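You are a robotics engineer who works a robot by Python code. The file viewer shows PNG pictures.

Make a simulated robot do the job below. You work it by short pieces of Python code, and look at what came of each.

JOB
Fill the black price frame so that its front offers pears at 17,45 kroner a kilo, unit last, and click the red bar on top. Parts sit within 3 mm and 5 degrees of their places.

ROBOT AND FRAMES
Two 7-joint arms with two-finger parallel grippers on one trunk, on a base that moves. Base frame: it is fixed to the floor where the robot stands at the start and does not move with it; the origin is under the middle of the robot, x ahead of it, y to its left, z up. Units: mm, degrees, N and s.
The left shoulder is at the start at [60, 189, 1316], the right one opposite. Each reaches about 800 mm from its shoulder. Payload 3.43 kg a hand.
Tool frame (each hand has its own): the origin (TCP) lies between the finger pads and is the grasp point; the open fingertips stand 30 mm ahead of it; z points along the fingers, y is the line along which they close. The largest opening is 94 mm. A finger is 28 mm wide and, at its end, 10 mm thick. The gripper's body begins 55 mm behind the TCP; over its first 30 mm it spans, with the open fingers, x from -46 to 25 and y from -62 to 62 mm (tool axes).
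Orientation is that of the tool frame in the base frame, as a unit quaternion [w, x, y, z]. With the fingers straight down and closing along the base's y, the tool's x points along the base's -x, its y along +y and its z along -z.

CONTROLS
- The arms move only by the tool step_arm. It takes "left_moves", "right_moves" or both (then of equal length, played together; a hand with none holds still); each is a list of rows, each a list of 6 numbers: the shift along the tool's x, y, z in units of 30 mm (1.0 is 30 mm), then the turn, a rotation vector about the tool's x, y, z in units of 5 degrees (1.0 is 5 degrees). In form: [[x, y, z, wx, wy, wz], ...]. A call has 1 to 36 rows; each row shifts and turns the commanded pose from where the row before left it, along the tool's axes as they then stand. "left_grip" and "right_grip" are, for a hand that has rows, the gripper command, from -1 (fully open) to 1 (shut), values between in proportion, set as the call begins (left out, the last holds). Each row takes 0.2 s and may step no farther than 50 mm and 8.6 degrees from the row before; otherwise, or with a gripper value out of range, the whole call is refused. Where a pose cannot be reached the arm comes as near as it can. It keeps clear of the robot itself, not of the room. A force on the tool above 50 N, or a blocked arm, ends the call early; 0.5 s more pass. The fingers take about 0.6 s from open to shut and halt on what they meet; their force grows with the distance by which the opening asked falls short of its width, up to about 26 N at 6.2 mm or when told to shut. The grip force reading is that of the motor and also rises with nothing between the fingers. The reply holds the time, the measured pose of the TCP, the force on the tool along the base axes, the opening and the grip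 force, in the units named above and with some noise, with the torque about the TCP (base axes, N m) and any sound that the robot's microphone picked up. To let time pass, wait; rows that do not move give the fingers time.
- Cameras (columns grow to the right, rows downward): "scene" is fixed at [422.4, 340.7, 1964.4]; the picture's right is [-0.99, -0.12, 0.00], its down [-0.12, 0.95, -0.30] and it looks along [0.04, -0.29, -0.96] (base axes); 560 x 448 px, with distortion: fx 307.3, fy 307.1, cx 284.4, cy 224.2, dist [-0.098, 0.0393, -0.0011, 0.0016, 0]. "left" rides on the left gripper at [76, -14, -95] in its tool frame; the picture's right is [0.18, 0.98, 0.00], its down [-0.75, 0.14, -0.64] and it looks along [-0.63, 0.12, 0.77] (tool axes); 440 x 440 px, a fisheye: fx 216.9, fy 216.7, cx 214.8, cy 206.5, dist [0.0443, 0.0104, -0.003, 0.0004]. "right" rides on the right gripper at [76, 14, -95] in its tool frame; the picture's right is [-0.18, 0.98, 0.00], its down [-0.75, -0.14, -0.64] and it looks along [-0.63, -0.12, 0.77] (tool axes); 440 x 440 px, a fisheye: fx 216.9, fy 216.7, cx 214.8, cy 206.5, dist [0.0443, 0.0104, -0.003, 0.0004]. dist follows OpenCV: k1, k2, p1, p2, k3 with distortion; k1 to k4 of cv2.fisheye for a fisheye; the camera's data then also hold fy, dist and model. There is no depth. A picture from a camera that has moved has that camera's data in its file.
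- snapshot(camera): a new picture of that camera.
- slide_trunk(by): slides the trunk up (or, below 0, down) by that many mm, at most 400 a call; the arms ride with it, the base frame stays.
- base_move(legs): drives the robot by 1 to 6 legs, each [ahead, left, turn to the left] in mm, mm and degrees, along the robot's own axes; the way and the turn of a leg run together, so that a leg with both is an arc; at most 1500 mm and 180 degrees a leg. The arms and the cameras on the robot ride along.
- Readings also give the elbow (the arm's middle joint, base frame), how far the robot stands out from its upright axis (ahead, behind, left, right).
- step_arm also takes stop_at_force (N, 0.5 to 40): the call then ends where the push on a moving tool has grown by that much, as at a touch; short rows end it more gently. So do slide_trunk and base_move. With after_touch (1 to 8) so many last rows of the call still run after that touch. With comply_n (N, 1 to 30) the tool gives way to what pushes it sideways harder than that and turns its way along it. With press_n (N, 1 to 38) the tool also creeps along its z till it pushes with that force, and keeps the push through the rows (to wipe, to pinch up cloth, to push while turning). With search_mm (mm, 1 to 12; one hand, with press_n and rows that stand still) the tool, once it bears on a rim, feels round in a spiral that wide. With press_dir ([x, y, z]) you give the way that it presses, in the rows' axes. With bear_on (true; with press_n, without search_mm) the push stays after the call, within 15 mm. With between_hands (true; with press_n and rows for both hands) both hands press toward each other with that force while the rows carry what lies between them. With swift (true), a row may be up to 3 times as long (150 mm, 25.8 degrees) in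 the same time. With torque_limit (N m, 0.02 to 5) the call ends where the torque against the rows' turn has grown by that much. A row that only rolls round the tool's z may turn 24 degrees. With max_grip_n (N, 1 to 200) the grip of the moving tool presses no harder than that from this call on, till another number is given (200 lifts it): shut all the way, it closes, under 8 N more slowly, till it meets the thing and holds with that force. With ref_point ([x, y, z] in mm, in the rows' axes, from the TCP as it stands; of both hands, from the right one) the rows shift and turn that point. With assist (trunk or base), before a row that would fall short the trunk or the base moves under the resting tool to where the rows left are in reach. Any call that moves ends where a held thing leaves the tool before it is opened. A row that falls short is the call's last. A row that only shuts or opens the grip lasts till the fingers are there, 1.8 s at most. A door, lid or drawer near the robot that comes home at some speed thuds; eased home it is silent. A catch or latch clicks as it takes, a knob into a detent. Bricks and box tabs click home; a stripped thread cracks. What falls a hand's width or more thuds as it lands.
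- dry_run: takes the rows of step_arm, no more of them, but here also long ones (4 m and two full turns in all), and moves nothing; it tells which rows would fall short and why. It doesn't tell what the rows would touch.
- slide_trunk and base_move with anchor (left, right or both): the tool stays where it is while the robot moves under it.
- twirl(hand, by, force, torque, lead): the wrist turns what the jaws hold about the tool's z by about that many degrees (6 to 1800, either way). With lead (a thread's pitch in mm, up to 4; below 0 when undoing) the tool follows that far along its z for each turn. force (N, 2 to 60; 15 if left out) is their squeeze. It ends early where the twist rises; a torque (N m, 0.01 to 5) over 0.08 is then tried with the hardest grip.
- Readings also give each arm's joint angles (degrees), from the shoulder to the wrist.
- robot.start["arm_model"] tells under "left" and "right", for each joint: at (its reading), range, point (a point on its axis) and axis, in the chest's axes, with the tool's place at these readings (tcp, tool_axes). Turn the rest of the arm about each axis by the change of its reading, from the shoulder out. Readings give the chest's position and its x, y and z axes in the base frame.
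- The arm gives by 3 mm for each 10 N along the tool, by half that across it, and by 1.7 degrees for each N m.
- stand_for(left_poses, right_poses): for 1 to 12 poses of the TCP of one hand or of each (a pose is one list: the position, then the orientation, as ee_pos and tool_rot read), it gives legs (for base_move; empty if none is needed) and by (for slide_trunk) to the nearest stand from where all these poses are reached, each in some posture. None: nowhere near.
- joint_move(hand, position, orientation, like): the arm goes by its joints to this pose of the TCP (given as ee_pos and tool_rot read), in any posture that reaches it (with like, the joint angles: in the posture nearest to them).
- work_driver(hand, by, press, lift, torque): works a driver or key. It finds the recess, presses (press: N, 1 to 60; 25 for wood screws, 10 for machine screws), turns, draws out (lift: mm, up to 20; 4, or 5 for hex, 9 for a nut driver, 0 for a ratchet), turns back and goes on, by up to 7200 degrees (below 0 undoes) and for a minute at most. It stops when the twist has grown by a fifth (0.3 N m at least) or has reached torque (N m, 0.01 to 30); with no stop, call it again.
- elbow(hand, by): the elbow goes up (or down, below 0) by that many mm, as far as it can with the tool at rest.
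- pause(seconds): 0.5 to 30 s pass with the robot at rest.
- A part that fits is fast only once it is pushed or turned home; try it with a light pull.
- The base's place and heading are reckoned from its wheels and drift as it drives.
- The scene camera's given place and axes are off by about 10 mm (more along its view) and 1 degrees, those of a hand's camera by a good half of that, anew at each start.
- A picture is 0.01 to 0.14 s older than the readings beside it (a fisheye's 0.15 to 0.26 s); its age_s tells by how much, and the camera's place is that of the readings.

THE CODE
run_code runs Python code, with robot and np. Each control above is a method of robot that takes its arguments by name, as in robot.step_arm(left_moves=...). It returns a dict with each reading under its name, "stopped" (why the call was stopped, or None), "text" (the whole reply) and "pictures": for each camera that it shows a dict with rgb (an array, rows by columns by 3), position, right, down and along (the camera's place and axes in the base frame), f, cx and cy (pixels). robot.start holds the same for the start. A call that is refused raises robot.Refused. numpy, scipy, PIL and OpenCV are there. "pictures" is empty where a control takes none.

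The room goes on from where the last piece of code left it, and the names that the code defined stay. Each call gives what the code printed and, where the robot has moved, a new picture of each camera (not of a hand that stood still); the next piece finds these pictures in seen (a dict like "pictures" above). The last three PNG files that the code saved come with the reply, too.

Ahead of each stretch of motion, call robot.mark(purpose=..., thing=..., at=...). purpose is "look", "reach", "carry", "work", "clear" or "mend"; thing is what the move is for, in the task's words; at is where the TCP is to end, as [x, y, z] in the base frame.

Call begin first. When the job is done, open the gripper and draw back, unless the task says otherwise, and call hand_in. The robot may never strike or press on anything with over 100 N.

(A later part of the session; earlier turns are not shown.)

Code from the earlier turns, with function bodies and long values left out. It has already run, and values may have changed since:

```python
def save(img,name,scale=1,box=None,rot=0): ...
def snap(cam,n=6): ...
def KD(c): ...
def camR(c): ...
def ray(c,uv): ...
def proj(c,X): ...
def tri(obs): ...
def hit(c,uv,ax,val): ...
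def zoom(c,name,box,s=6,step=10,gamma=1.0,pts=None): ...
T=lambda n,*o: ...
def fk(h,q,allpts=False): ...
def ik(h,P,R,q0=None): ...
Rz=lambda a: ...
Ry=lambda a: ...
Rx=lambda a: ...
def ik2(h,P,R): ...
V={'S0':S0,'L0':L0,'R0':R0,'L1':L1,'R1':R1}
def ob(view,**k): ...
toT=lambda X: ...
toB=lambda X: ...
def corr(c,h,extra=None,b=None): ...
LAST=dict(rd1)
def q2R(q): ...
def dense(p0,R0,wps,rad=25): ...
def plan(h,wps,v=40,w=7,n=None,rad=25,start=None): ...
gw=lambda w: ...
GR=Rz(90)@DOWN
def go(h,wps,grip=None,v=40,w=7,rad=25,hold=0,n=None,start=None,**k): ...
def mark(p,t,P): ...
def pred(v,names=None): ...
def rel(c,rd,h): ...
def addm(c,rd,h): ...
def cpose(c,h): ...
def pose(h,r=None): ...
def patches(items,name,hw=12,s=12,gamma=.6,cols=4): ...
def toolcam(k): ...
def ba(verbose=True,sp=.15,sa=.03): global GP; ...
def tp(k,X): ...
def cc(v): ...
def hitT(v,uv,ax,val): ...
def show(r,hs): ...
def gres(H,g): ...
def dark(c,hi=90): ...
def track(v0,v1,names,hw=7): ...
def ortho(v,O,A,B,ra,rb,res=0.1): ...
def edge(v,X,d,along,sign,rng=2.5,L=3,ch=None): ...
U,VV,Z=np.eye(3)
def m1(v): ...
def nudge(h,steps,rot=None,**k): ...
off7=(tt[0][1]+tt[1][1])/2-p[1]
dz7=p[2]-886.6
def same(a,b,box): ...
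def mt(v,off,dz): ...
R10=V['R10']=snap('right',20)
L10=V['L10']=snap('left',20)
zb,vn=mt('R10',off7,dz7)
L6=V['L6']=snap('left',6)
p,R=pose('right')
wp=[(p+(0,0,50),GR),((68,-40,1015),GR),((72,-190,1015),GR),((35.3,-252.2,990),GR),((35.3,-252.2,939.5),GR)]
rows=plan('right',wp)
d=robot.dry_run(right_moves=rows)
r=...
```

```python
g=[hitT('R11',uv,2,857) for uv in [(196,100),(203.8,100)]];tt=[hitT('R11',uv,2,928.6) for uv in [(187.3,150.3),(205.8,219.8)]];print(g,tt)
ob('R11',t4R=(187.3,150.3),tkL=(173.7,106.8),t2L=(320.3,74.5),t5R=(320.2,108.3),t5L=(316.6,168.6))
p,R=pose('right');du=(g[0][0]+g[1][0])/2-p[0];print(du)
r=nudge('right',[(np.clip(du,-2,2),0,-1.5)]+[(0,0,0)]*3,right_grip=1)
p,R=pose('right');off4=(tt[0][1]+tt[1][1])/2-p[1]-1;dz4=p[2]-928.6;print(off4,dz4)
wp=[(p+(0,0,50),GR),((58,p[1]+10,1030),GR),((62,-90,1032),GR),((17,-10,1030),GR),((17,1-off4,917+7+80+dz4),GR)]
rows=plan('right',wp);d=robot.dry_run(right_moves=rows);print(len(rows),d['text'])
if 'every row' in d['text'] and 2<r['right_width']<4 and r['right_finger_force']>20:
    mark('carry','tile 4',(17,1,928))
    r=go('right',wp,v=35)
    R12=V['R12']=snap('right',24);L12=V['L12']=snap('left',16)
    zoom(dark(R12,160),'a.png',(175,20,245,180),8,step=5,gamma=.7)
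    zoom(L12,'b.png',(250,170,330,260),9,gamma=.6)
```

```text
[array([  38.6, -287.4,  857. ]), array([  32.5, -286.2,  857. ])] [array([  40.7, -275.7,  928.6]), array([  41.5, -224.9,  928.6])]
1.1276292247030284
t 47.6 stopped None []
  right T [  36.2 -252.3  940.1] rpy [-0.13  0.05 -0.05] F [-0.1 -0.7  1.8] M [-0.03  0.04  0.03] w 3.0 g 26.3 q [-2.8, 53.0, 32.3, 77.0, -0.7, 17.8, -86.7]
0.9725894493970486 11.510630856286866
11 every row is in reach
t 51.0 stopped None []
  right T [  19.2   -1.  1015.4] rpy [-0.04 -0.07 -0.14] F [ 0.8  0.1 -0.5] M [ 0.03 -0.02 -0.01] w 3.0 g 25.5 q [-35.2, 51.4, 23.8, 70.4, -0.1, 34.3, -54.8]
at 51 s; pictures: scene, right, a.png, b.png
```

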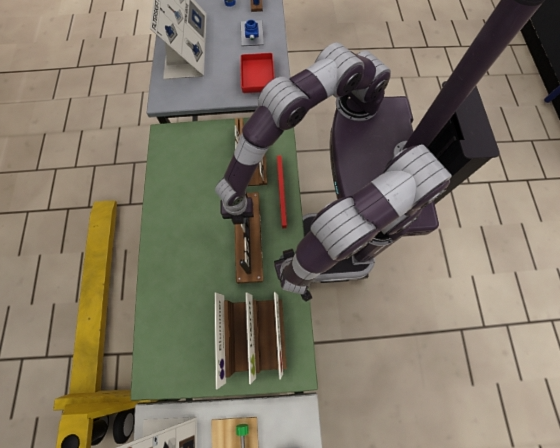

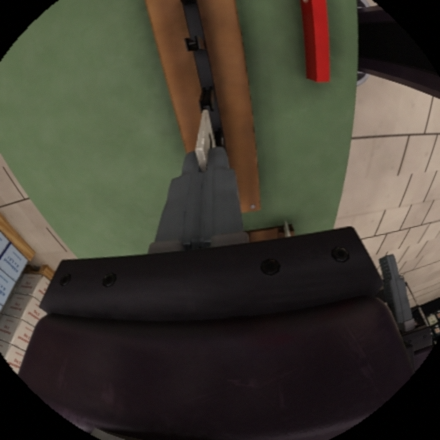

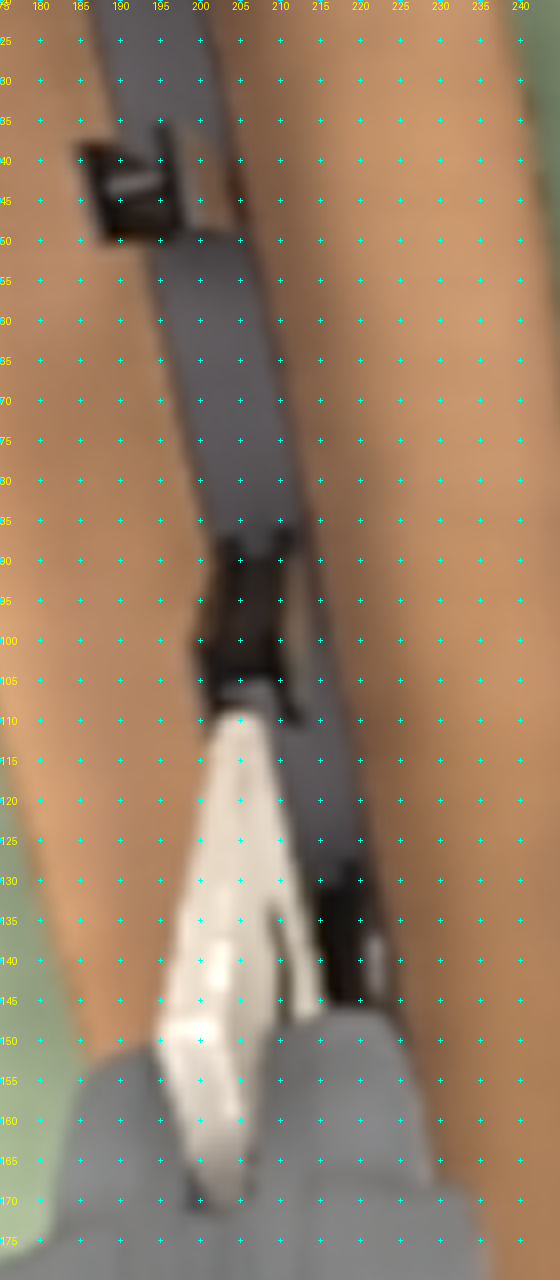

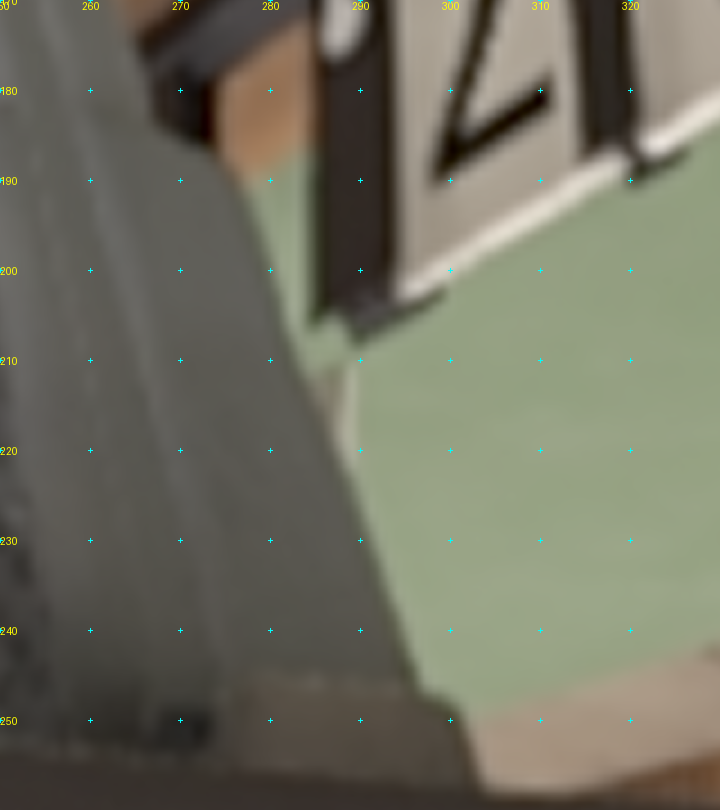

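```python
zb,vn=mt('R12',off4,dz4)
print('rail front',[(v_,edge('R12',(9,v_,836),U,VV,1,ch=(-1,0,1))) for v_ in (-110,-60,-45,0)])
print('rail back',[(v_,edge('R12',(25,v_,836),U,VV,-1,ch=(-1,0,1))) for v_ in (-110,-65,-50,-40)])
print('d4 web',hitT('R12',(191.7,42.8),2,917),edge('R12',(17,-82,917),VV,U,1,L=1),edge('R12',(17,-80,917),VV,U,-1,L=1))
print('d3 web near',hitT('R12',(205.8,104.8),2,917),edge('R12',(17,-29.5,917),VV,U,1,L=1,rng=2))
print('tile near corner',hitT('R12',(204.6,108.7),2,zb),edge('R12',(19,vn,zb),VV,U,1,L=.7))
print('L: tile left edge',[(z,edge('L12',(21,24,z),VV,Z,-1,ch=(1,-1,0),L=2)) for z in (930,935)])
print('L: d2 right front flange',[(z,edge('L12',(11.4,23,z),VV,Z,-1)) for z in (880,895,905)])
```

```text
[  19.2   -1.  1015.4] zb 923.8480133035562 vn -25.009916275256725
tile near edge back [(8, (20.82, 39)), (15, (20.97, 35)), (25, (20.62, 35)), (35, (20.82, 38)), (45, (20.82, 36)), (55, (20.82, 43)), (65, (20.77, 61)), (74, (20.82, 60))]
tile bottom front [(6, (16.67, 39)), (16, (16.82, 45)), (26, (16.62, 40)), (36, (16.72, 22)), (44, (15.17, -1))]
rail front [(-110, (9.8, 7)), (-60, (9.9, 8)), (-45, (10.1, 8)), (0, (10.15, 7))]
rail back [(-110, (25.7, 11)), (-65, (25.95, 11)), (-50, (26.0, 12)), (-40, (26.05, 12))]
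d4 web [ 18.1 -80.9 917. ] (-81.65, 17) (-80.1, 22)
d3 web near [ 17.8 -27.  917. ] (-27.55, 6)
tile near corner [ 18.9 -25.3 923.8] (-24.86, 59)
L: tile left edge [(930, (25.1, 3)), (935, (25.6, 3))]
L: d2 right front flange [(880, (24.0, 13)), (895, (23.3, 17)), (905, (23.7, 18))]
at 51 s; pictures: none, as the robot has not moved
```

```python
def insert(du,dv,zseat,rot=None,first=None):
    r=nudge('right',first or [(du,dv,-1),(0,0,-2),(0,0,-2.5),(0,0,-3),(0,0,-4),(0,0,-8)],rot=rot,stop_at_force=5)
    if not r['stopped']:
        dz=pose('right')[0][2]-zseat-5
        r=nudge('right',[(0,0,-dz/4)]*4+[(0,0,-3)]+[(0,0,-2)]*4,stop_at_force=4)
    V['L6']=snap('left',6);zoom(V['L6'],'b.png',(220,110,370,260),6,gamma=.6)
    return r
r=insert(-.8,.4,917+dz4)
```

```text
t 52.7 stopped None []
  right T [ 16.2   0.8 993.3] rpy [ 0.22 -0.01 -0.1 ] F [-0.3  0.4 -0.3] M [ 0.11  0.04 -0.03] w 3.0 g 26.1 q [-35.3, 54.2, 24.3, 68.9, 0.3, 32.5, -55.0]
t 56.0 stopped stopped in row 6 (right hand): the force on the tool changed by as much as was asked; the commanded pose now lies on the row's line, as far along as the tool got ["stopped in row 6 (right hand): the force on the tool changed by as much as was asked; the commanded pose now lies on the row's line, as far along as the tool got"]
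  right T [ 16.3   0.8 933.9] rpy [ 0.13 -0.1   0.01] F [ 1.   3.3 -0.5] M [0.05 0.01 0.01] w 3.0 g 25.9 q [-35.3, 64.2, 24.0, 62.0, 0.0, 29.6, -54.8]
at 56 s; pictures: scene, right, b.png
```

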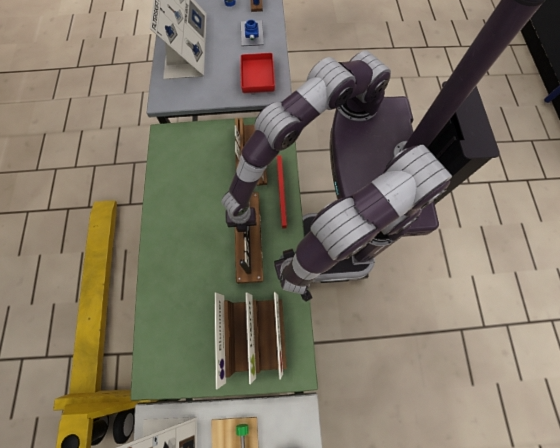

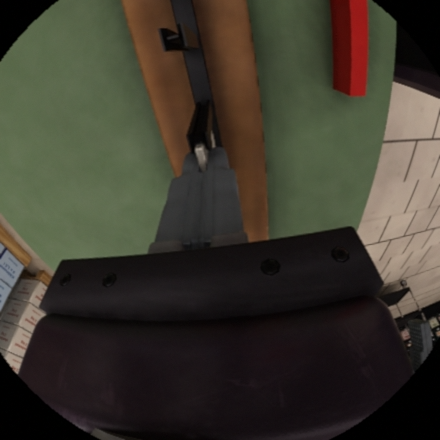

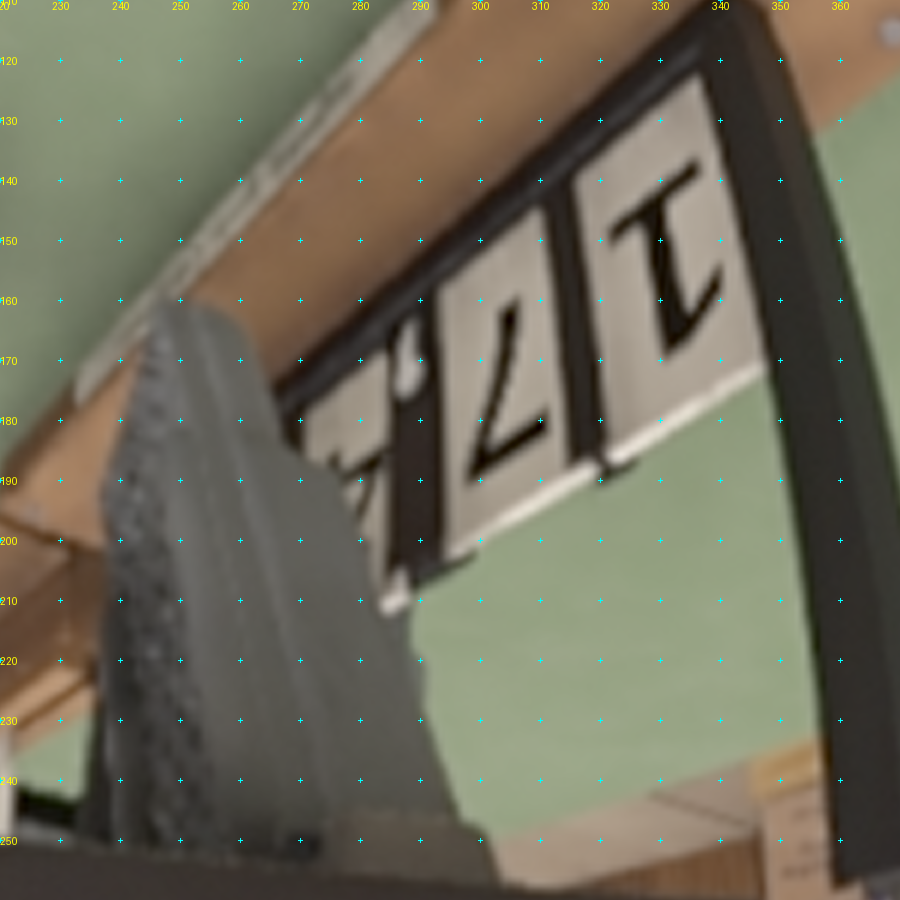

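```python
r=nudge('right',[(.2,.7,-1),(0,0,-2),(0,0,-2),(0,0,-2),(0,0,-2)],stop_at_force=5)
V['L6']=snap('left',6);zoom(V['L6'],'b.png',(250,140,340,230),8,gamma=.6)
```

```text
t 57.6 stopped stopped in row 5 (right hand): the force on the tool changed by as much as was asked; the commanded pose now lies on the row's line, as far along as the tool got ["stopped in row 5 (right hand): the force on the tool changed by as much as was asked; the commanded pose now lies on the row's line, as far along as the tool got"]
  right T [ 16.4   0.7 930.5] rpy [-0.18 -0.02 -0.13] F [-0.   0.4  0. ] M [-0.03 -0.03  0.06] w 3.0 g 25.7 q [-35.4, 65.1, 23.8, 61.3, -0.1, 29.8, -54.6]
at 58 s; pictures: scene, right, b.png
```

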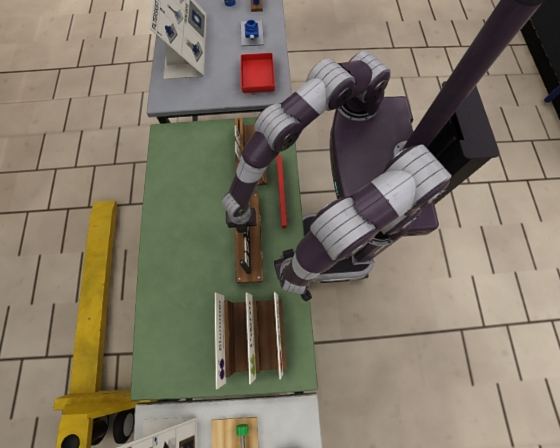

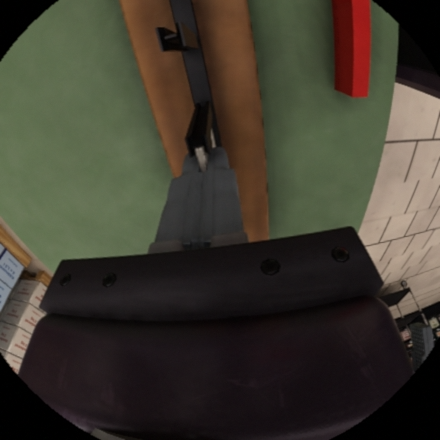

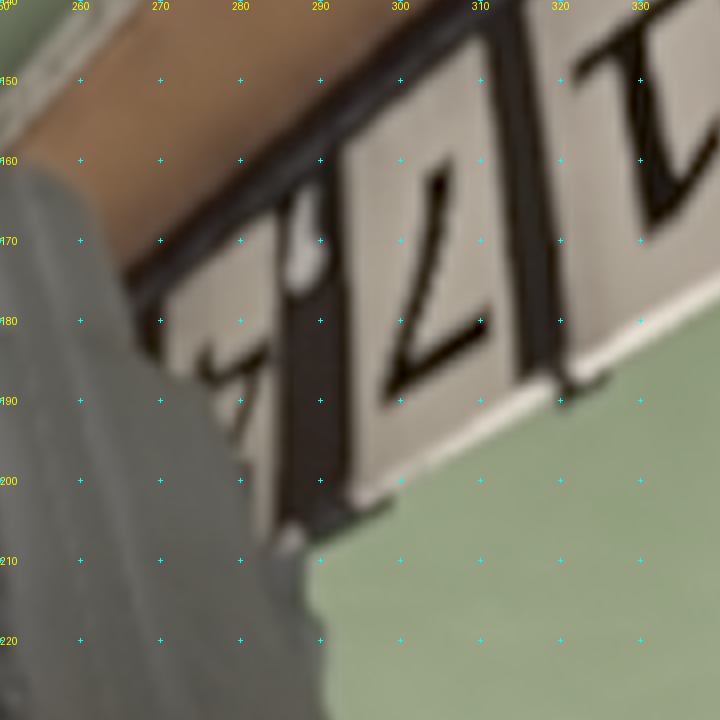

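```python
mark('clear','tile 4',(17,1,980))
r=robot.step_arm(right_moves=[[0]*6],right_grip=gw(32));show(r,['right'])
p,R=pose('right');R_5=Rx(-22)@GR
wp=[(p+(0,0,50),GR),((-60,-70,1015),Rx(-8)@GR),((-66,-200,1005),Rx(-18)@GR),((-55.5,-244.5,955),R_5),((-55.5,-244.5,900.5),R_5)]
rows=plan('right',wp);d=robot.dry_run(right_moves=rows);print(len(rows),d['text'])
if 'every row' in d['text']:
    mark('reach','tile 5',wp[-1][0])
    r=go('right',wp,v=35)
    R13=V['R13']=snap('right',8);L13=V['L13']=snap('left',8)
    pp=pred('R13',['tkR','tkL','t5R','t5L','t2L','t2R']);print(pp)
    zoom(R13,'a.png',(130,30,300,240),6,gamma=.8,pts=pp.values())
    zoom(L13,'b.png',(250,100,400,220),6,gamma=.6)
```

```text
t 58.2 stopped None []
  right T [ 15.4  -1.  929.6] rpy [-0.14 -0.01 -0.1 ] F [0.4 0.2 0.4] M [-0.   -0.01 -0.01] w 32.0 g 0.1 q [-35.4, 65.0, 23.9, 61.5, -0.2, 29.7, -54.6]
12 every row is in reach
t 61.6 stopped None []
  right T [ -54.7 -243.8  901. ] rpy [-21.7    0.01   0.15] F [ 0.3 -0.3 -0.8] M [ 0.02  0.03 -0.01] w 32.0 g 0.1 q [-18.2, 47.7, 54.6, 72.0, -59.7, 24.1, -13.3]
{'tkR': array([ 1.3, 55.9]), 'tkL': array([ 11.8, 139.6]), 't5R': array([187.4, 136.1]), 't5L': array([203.1, 218.2]), 't2L': array([180.8,  98.8]), 't2R': array([167.9,  20.3])}
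at 62 s; pictures: scene, right, a.png, b.png
```

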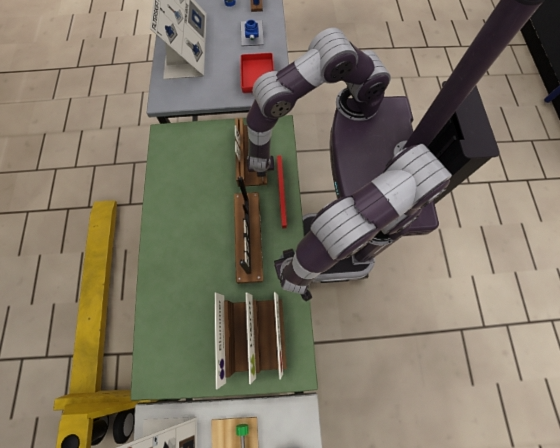

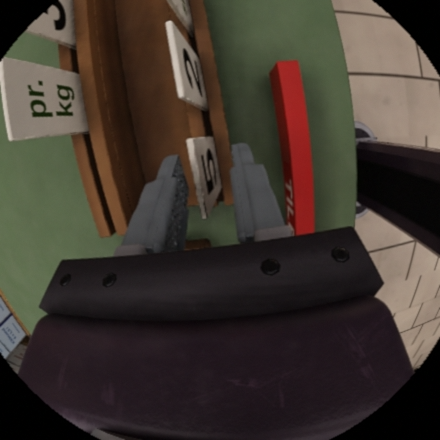

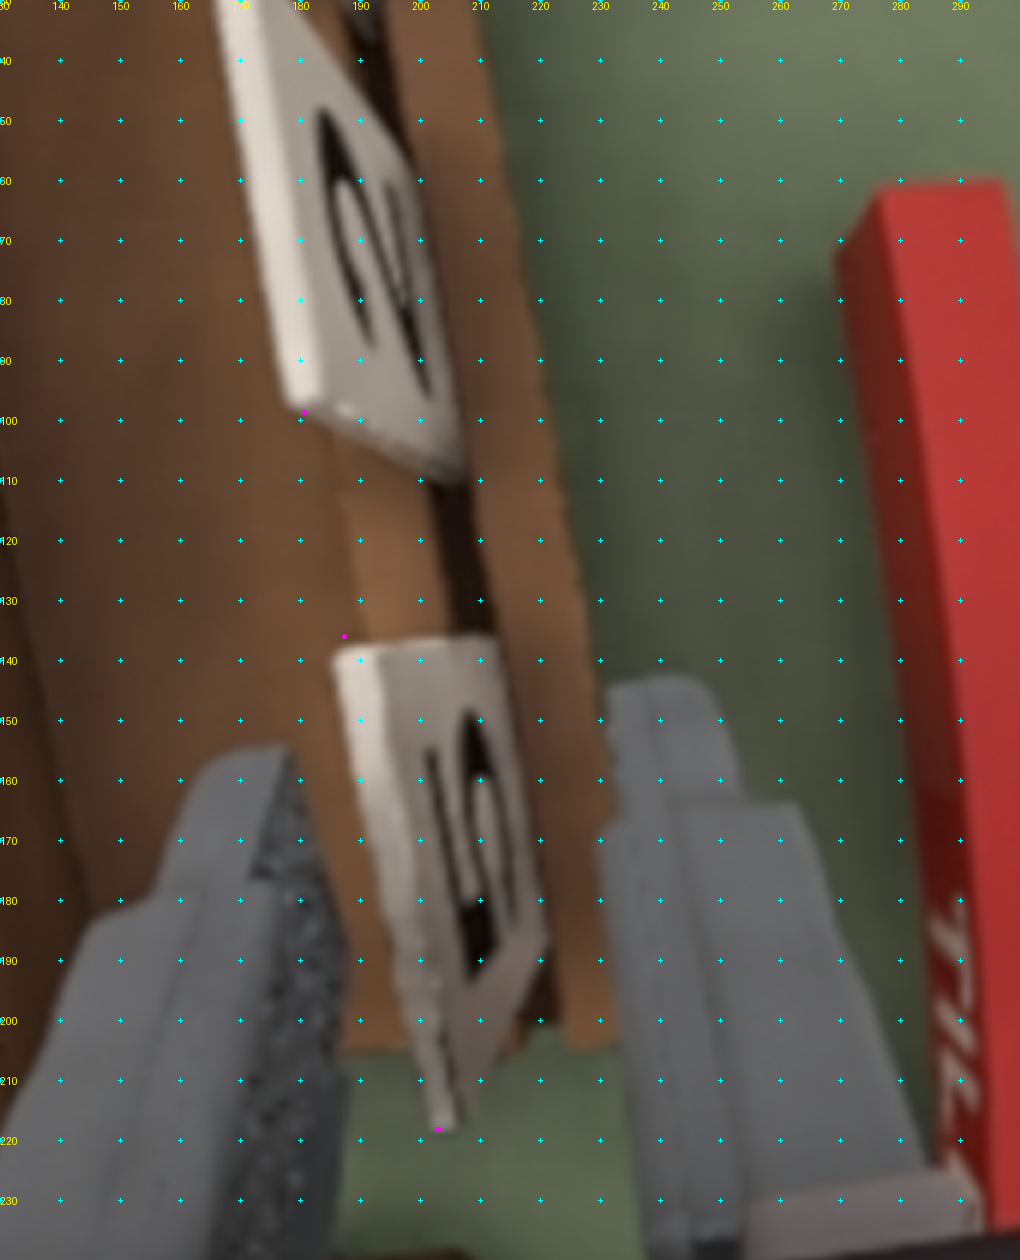

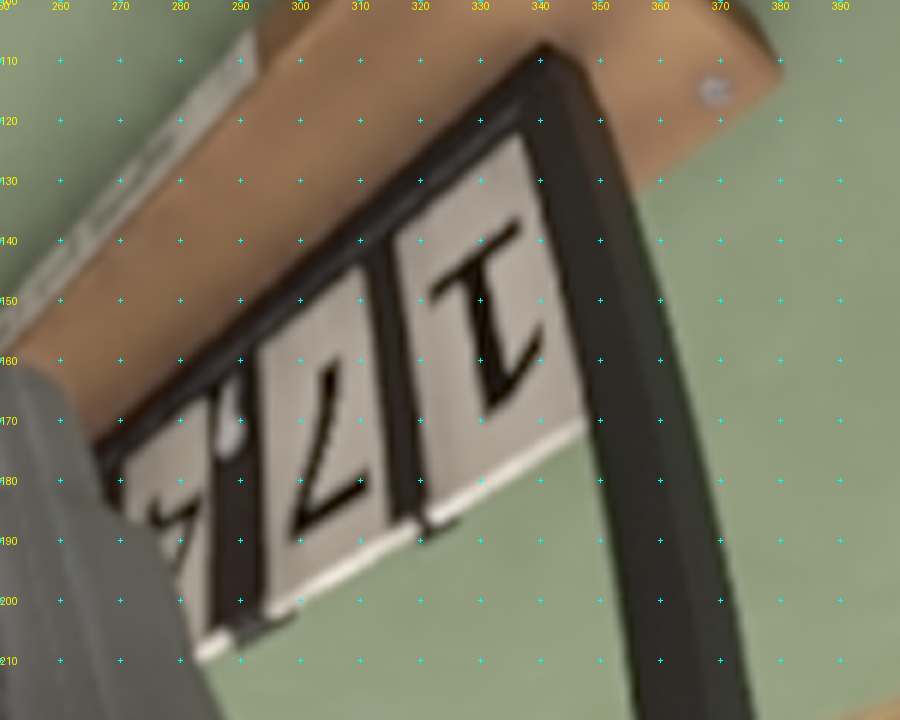

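```python
g=[hitT('R13',uv,2,815) for uv in [(203,122),(210.3,122)]];tt=[hitT('R13',uv,2,886.6) for uv in [(189,138),(203.6,218.6)]];print(g,tt)
ob('R13',t5R=(189,138),t5L=(203.6,218.6),t2L=(180.7,97.8),bBR=(276.2,61),bFR=(297,59.6))
p,R=pose('right');du=(g[0][0]+g[1][0])/2-p[0];print(du)
off5=(tt[0][1]+tt[1][1])/2-p[1];dz5=p[2]-886.6;print(off5,dz5)
r=nudge('right',[(np.clip(du,-2,2)*.7,-.8,0)]+[(0,0,0)]*3,right_grip=1);off5+=.8
p,R=pose('right');R_5=Rx(-21.8)@GR
wp=[(p+(0,0,50),R_5),((-62,-228,1015),R_5),((-55,-95,1032),R_5),((16.5,-53.8-off5,1034),R_5),((16.5,-53.8-off5,917+8+80+dz5),R_5)]
rows=plan('right',wp);d=robot.dry_run(right_moves=rows);print(len(rows),d['text'])
if 'every row' in d['text'] and 2<r['right_width']<4 and r['right_finger_force']>20:
    mark('carry','tile 5',(17,-47,931))
    r=go('right',wp,v=35)
    R14=V['R14']=snap('right',24)
    zoom(dark(R14,160),'a.png',(175,60,255,220),8,step=5,gamma=.7)
```

```text
[array([ -50.4, -290.1,  815. ]), array([ -56.8, -288.9,  815. ])] [array([ -48.4, -276.2,  886.6]), array([ -47.7, -226.2,  886.6])]
1.0520174529798823
-7.432220438713472 14.427706919875163
t 62.4 stopped None []
  right T [ -52.  -245.1  901.5] rpy [-21.68   0.06   0.1 ] F [-0.8  0.   3.1] M [0.01 0.03 0.  ] w 2.7 g 26.4 q [-18.0, 48.1, 54.0, 72.1, -59.2, 24.2, -14.0]
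11 every row is in reach
t 65.2 stopped None []
  right T [  16.   -45.2 1017.8] rpy [-21.75   0.02   0.04] F [ 0.3  0.1 -0.2] M [ 0.02 -0.   -0.01] w 2.7 g 26.0 q [-38.3, 55.4, 24.0, 63.3, -21.4, 53.1, -36.6]
at 65 s; pictures: scene, right, a.png
```

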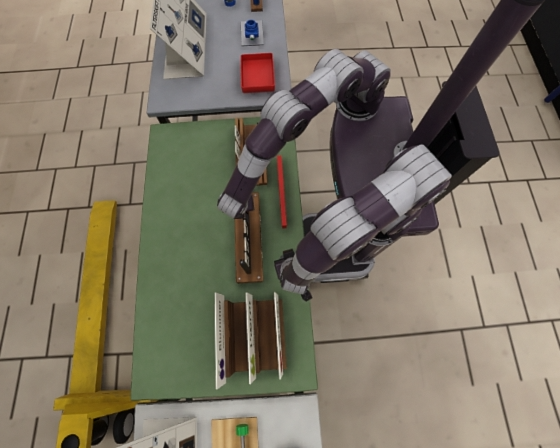

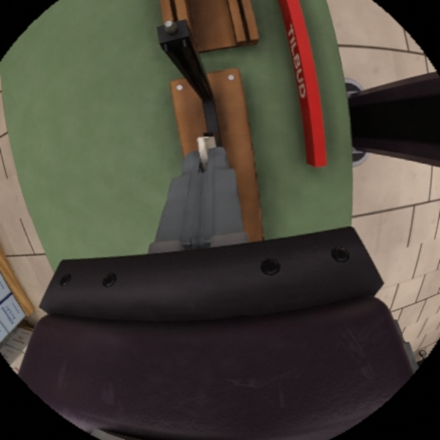

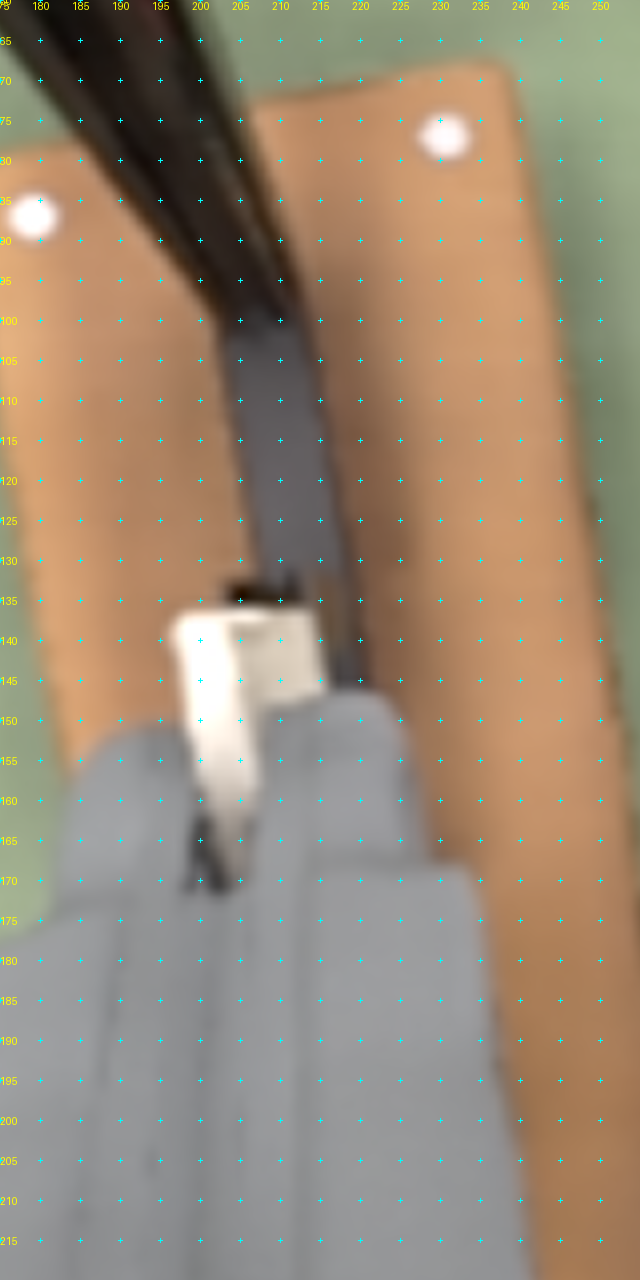

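```python
v='R14';p,R=cpose(V[v],'right');zb=p[2]-80-dz5;zt=zb+80;vn=p[1]+off5-25;print(p,zb,vn,toT(cc(v)['position']))
print('tile top back',[(d,edge(v,(p[0]+2,vn+d,zt),U,VV,-1,ch=(0,0,1),L=1)) for d in (2,4,6)],'top front',[(d,edge(v,(p[0]-2,vn+d,zt),U,VV,1,ch=(0,0,1),L=1,rng=1.5)) for d in (3,5)])
print('tile bottom front',[(d,edge(v,(p[0]-2,vn+d,zb),U,VV,1,ch=(0,0,1),L=1)) for d in (3,5,7)])
print('tile near edge',[(z,edge(v,(p[0]-2,vn,zb+z),VV,Z,1,ch=(0,0,1),L=2)) for z in (10,25,45,65,78)])
print('rail front',[(v_,edge(v,(9,v_,836),U,VV,1,ch=(-1,0,1))) for v_ in (-120,-110,-100)])
print('rail back',[(v_,edge(v,(25,v_,836),U,VV,-1,ch=(-1,0,1))) for v_ in (-120,-110,-100)])
print('screws',hitT(v,(179,87),2,824.2),hitT(v,(230.5,76.9),2,824.2))
print('d4 flange near',edge(v,(21,-85.8,919),VV,U,-1,L=.5),edge(v,(13,-85.8,919),VV,U,-1,L=.5))
zoom(dark(R14,130),'a.png',(150,10,205,70),14,step=5,gamma=.8)
zoom(R14,'b.png',(190,125,225,180),16,step=5,gamma=.6)
```

```text
[  15.98799215  -45.22065671 1017.79878364] 923.3710767175124 -76.85287715361198 [  -0.78729507  -74.07880624 1129.14177253]
tile top back [(2, (17.74, 77)), (4, (17.74, 81)), (6, (17.94, 79))] top front [(3, (14.09, 52)), (5, (14.19, 46))]
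tile bottom front [(3, (13.39, 39)), (5, (13.34, 36)), (7, (13.24, 39))]
tile near edge [(10, (-77.4, 49)), (25, (-77.35, 56)), (45, (-77.4, 65)), (65, (-77.4, 109)), (78, (-77.25, 93))]
rail front [(-120, (11.35, 7)), (-110, (11.45, 7)), (-100, (11.45, 7))]
rail back [(-120, (27.1, 10)), (-110, (27.15, 10)), (-100, (27.25, 10))]
screws [  55.6 -157.   824.2] [ -16.3 -156.9  824.2]
d4 flange near (-83.35, 16) (-83.4, 1)
at 65 s; pictures: a.png, b.png
```

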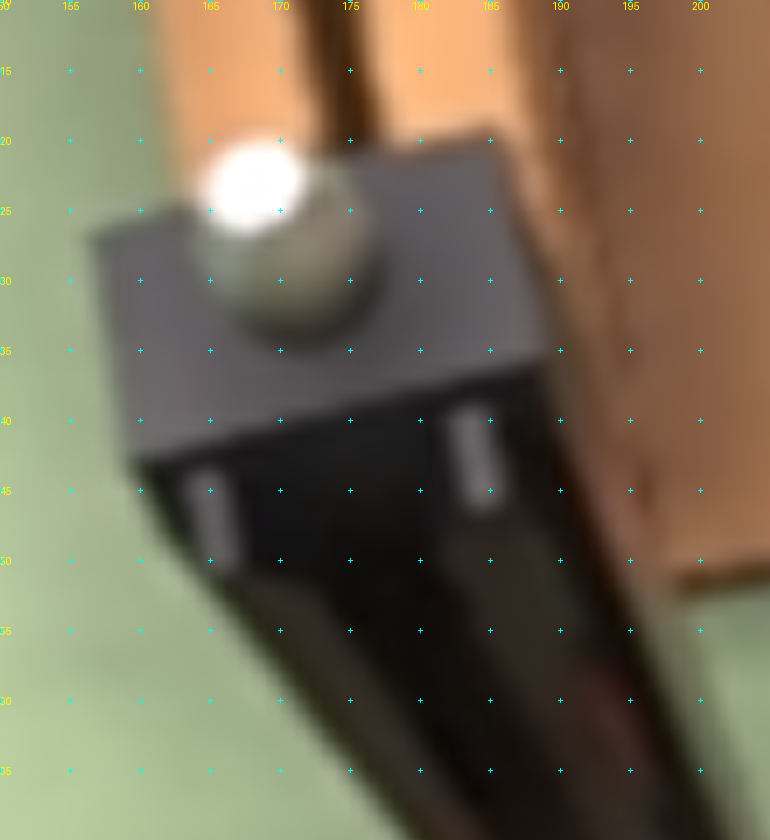

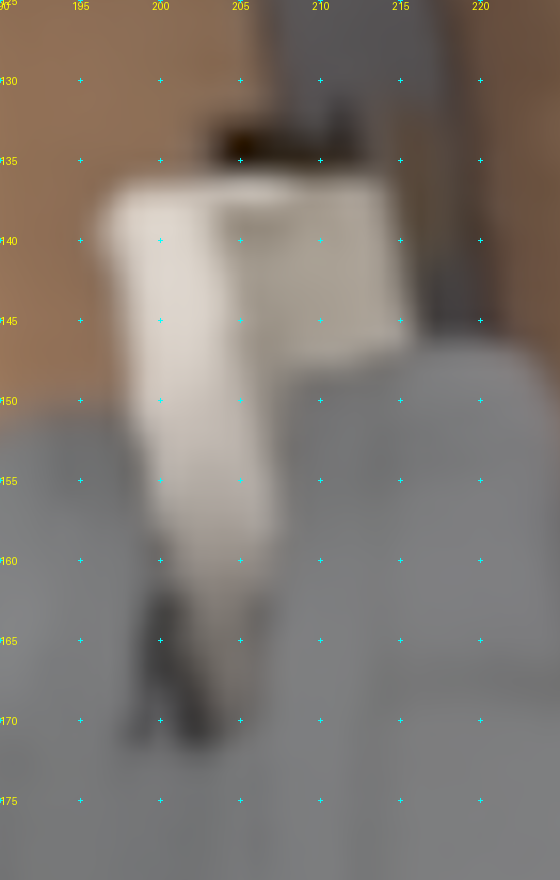

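```python
print([hitT(v,uv,2,1018) for uv in [(156,26.8),(185.3,18.8),(189,35.3),(159.3,42.8)]],hitT(v,(168,23),2,1027))
print('d4 flange near',edge(v,(23.5,-83.3,919),VV,U,-1,L=.5),edge(v,(15.5,-83.3,919),VV,U,-1,L=.5),'back',edge(v,(25,-80.5,919),U,VV,1,L=.7))
print('post back edge',[(z,edge(v,(25,-128,z),U,Z,1)) for z in (860,900,940,980,1005)])
print('post front edge',[(z,edge(v,(11.5,-142,z),U,Z,-1)) for z in (860,900,940,980)])
```

```text
[array([  26.2, -141.5, 1018. ]), array([  10.3, -141.6, 1018. ]), array([  10. , -131.2, 1018. ]), array([  25.9, -131.3, 1018. ])] [  17.9 -136.2 1027. ]
d4 flange near (-82.95, 11) (-82.4, 8) back (23.3, 25)
post back edge [(860, (25.85, 20)), (900, (25.85, 25)), (940, (25.8, 31)), (980, (25.4, 37)), (1005, (25.3, 40))]
post front edge [(860, (11.95, 16)), (900, (11.3, 23)), (940, (13.2, 18)), (980, (12.8, 21))]
at 65 s; pictures: none, as the robot has not moved
```

```python
r=insert(2.1,1.0,917+dz5+.5,rot=(0,-.6,0),first=[(1.4,.7,-.3),(.7,.3,-.7),(0,0,-1.5),(0,0,-2.5),(0,0,-3),(0,0,-4),(0,0,-8)])
```

```text
t 67.1 stopped None []
  right T [ 16.6 -43.1 997.1] rpy [-21.86  -0.47   0.21] F [-1.1  0.  -0.1] M [-0.04  0.07 -0.02] w 2.7 g 25.6 q [-38.5, 58.6, 24.1, 61.2, -22.3, 51.9, -35.3]
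t 70.8 stopped stopped in row 8 (right hand): the force on the tool changed by as much as was asked; the commanded pose now lies on the row's line, as far along as the tool got ["stopped in row 8 (right hand): the force on the tool changed by as much as was asked; the commanded pose now lies on the row's line, as far along as the tool got"]
  right T [ 16.4 -44.7 934.9] rpy [-21.91  -0.43  -0.06] F [-1.3 -0.1 -0.2] M [ 0.05  0.12 -0.04] w 2.7 g 25.9 q [-38.4, 70.1, 22.7, 53.5, -22.9, 49.7, -34.3]
at 71 s; pictures: scene, right, b.png
```

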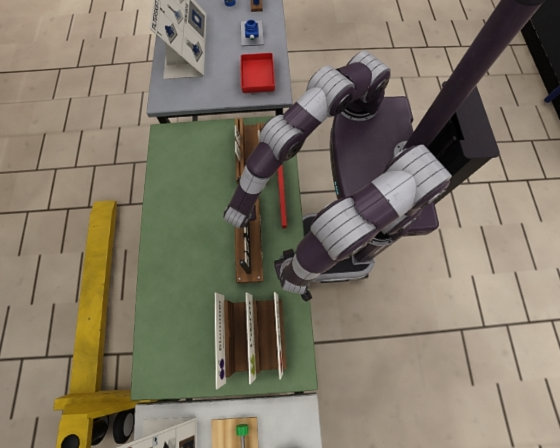

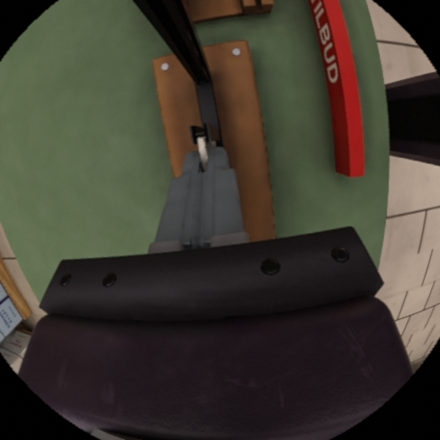

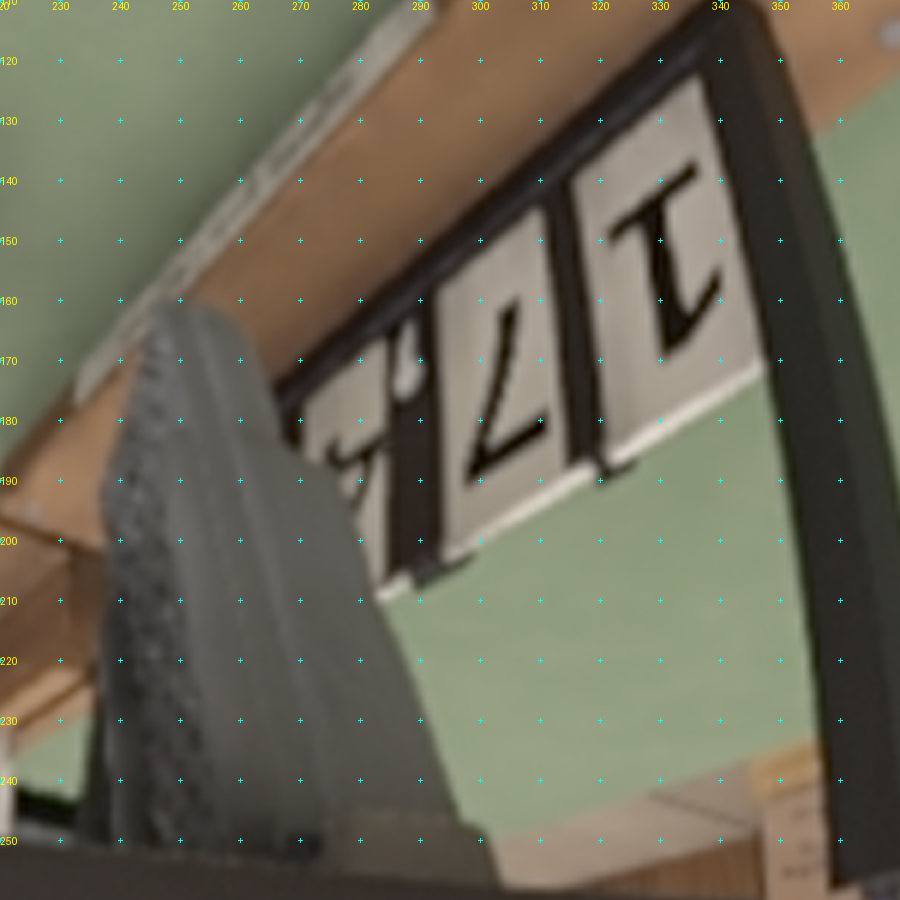

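```python
mark('clear','tile 5',(17,-45,985))
r=robot.step_arm(right_moves=[[0]*6],right_grip=gw(32));show(r,['right'])
R15=V['R15']=snap('right',8);zoom(R15,'b.png',(150,90,290,240),6,gamma=.6)
p,R=pose('right')
wp=[(p+(0,0,50),R_5),((66,-85,1022),Rx(-16)@GR),((72,-200,1022),Rx(-18)@GR),((35.5,-318.3,995),R_5),((35.5,-318.3,942),R_5)]
rows=plan('right',wp);d=robot.dry_run(right_moves=rows);print(len(rows),d['text'])
if 'every row' in d['text']:
    mark('reach','unit tile pr. kg',wp[-1][0])
    r=go('right',wp,v=35)
    R16=V['R16']=snap('right',8)
    pp=pred('R16',['tkR','tkL','t3L','t2L','t2R']);print(pp)
    zoom(R16,'a.png',(130,30,340,240),6,gamma=.8,pts=pp.values())
```

```text
t 71.3 stopped None []
  right T [ 17.9 -45.  934.4] rpy [-22.04  -0.86   0.03] F [ 0.4 -0.6  0.7] M [ 0.04 -0.01  0.02] w 32.1 g 0.0 q [-38.5, 69.9, 22.9, 53.6, -23.4, 49.5, -33.7]
13 every row is in reach
t 75.3 stopped None []
  right T [  35.3 -317.8  941. ] rpy [-21.81   0.22   0.16] F [ 0.4 -0.3 -0.9] M [-0.02  0.    0.01] w 32.1 g 0.1 q [-4.2, 52.3, 38.9, 70.2, -48.9, 29.5, -40.9]
{'tkR': array([187.6, 136.3]), 'tkL': array([203.9, 219.2]), 't3L': array([180.8,  98.3]), 't2L': array([318.5, 185.4]), 't2R': array([313.6, 120.7])}
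at 75 s; pictures: scene, right, b.png, a.png
```

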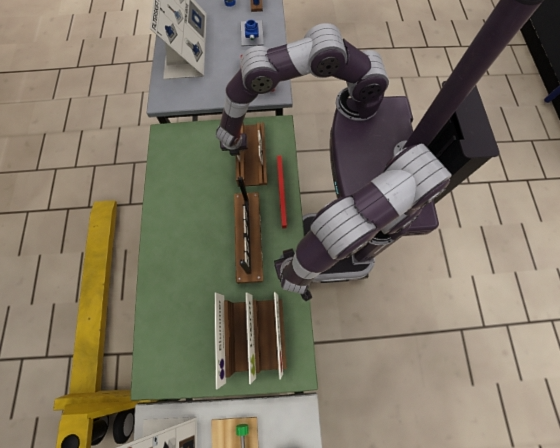

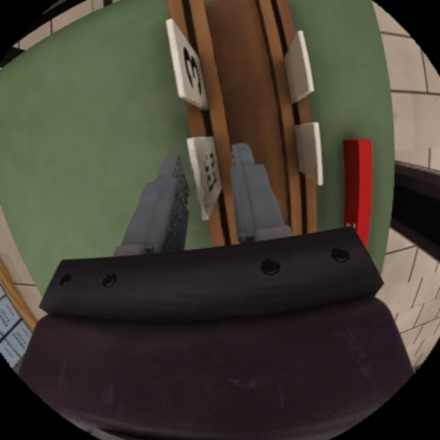

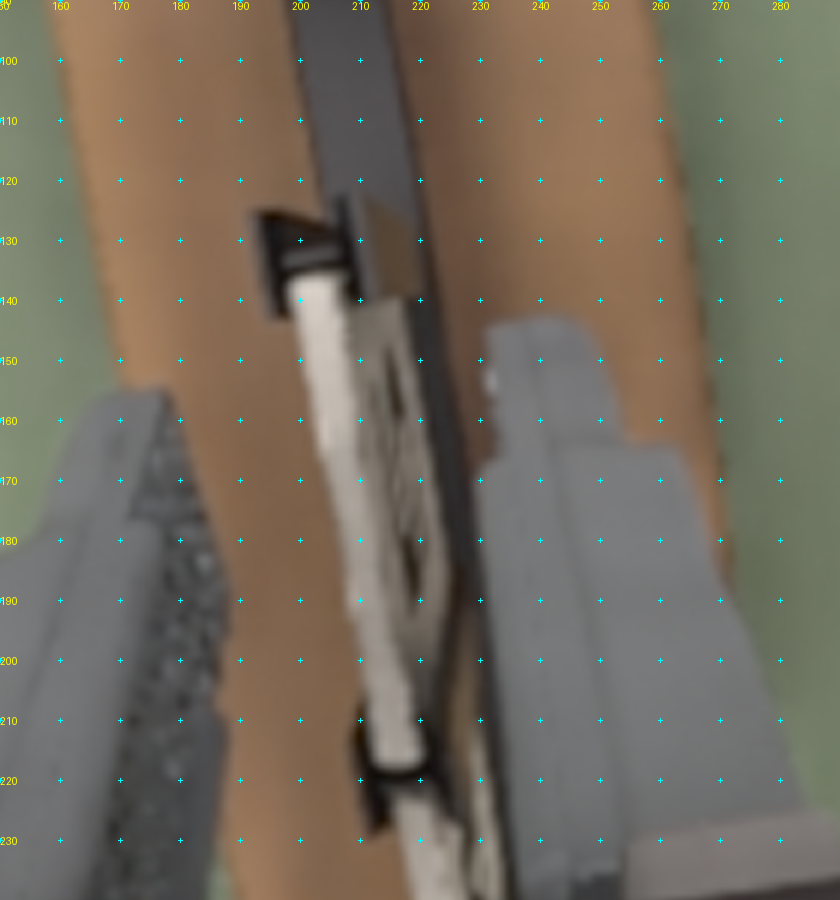

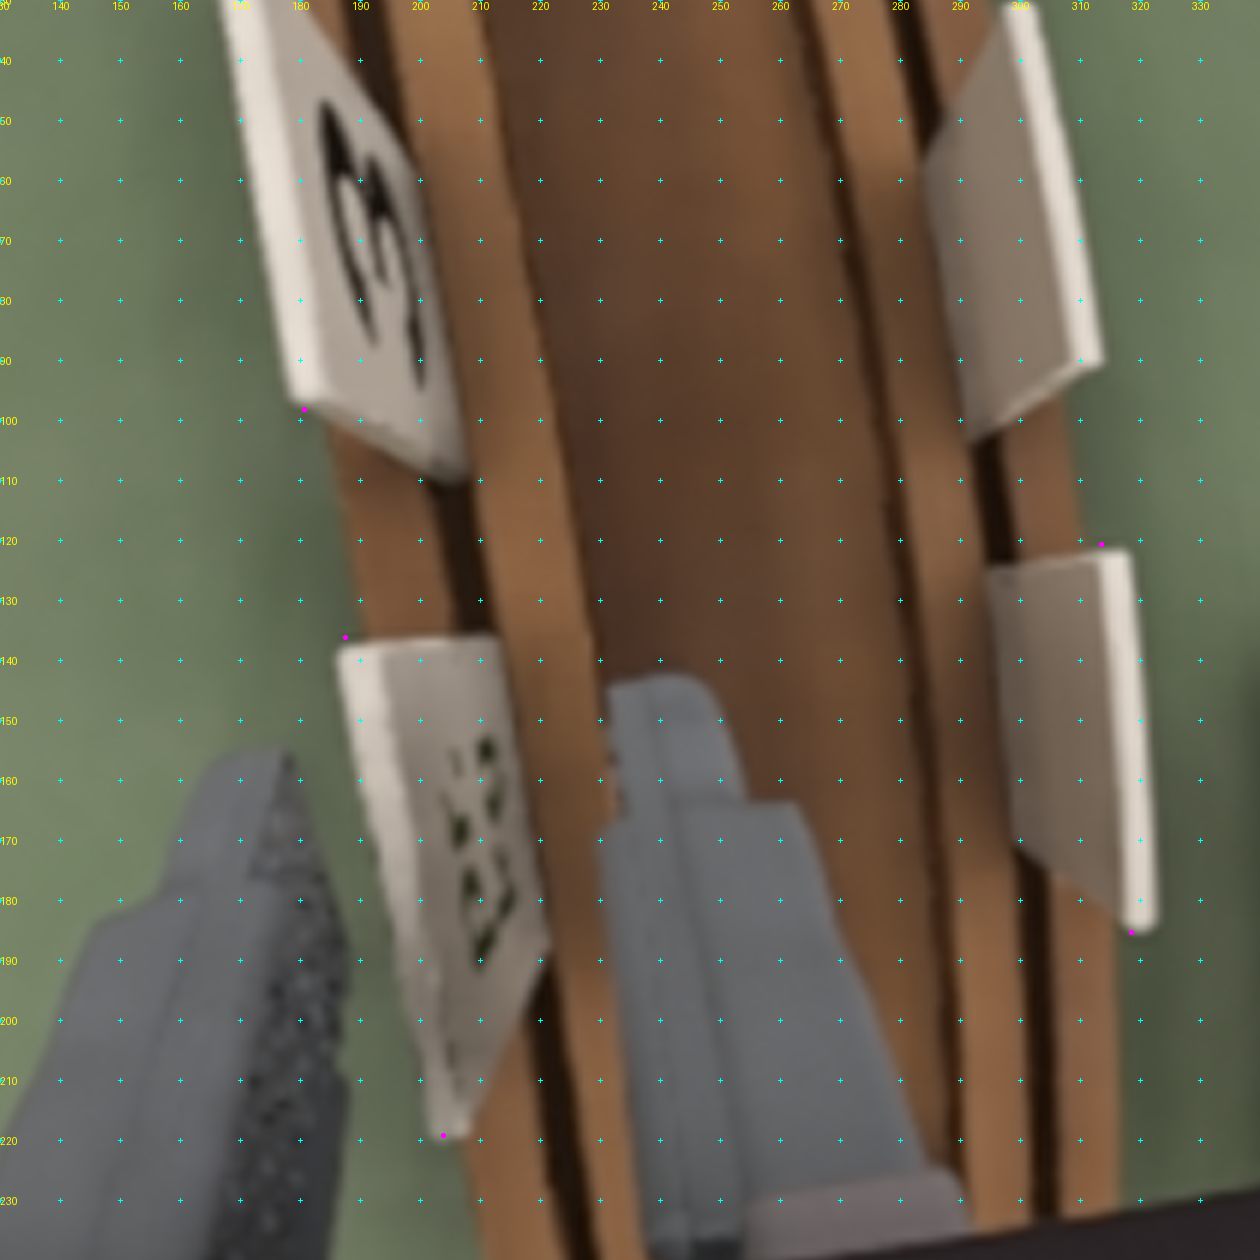

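```python
tt=[hitT('R16',uv,2,928.6) for uv in [(189.5,137.7),(204.5,219.6)]];print(tt)
ob('R16',tkR=(189.5,137.7),tkL=(204.5,219.6),t3L=(181.2,97.3),t2R=(315.6,121.6),t2L=(320,185.3))
p,R=pose('right');offk=(tt[0][1]+tt[1][1])/2-p[1]+.6;dzk=p[2]-928.6+.7;print(offk,dzk)
r=nudge('right',[(.4,-.6,.5)]+[(0,0,0)]*3,right_grip=1)
p,R=pose('right');R_k=Ry(-.35)@R_5
wp=[(p+(0,0,50),R_5),((30,-270,1110),R_5),((17.3,-190,1140),R_k),((17.3,-95,1142),R_k),((17.3,-95,1119),R_k)]
rows=plan('right',wp);d=robot.dry_run(right_moves=rows);print(len(rows),d['text'])
if 'every row' in d['text'] and 2<r['right_width']<4 and r['right_finger_force']>20:
    mark('carry','unit tile pr. kg',(17,-99,932))
    r=go('right',wp,v=35,rad=18)
    R17=V['R17']=snap('right',24)
    zoom(dark(R17,160),'a.png',(175,90,245,180),12,step=5,gamma=.7)
```

```text
[array([  40.8, -350.3,  928.6]), array([  41.4, -300.3,  928.6])]
-6.918854188963474 13.113629800960734
t 76.5 stopped None []
  right T [  35.3 -317.7  940.7] rpy [-21.82   0.26   0.15] F [ 1.1 -0.2  0.3] M [-0.01  0.02  0.01] w 2.8 g 26.2 q [-4.2, 52.4, 38.9, 70.1, -48.9, 29.5, -41.0]
12 every row is in reach
t 79.9 stopped None []
  right T [  19.4  -93.5 1119.3] rpy [-21.56  -0.5    0.05] F [ 0.  -0.5  0.5] M [-0.    0.03  0.01] w 2.8 g 25.9 q [-33.3, 39.0, 20.5, 79.7, -22.4, 54.9, -41.5]
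at 80 s; pictures: scene, right, a.png
```

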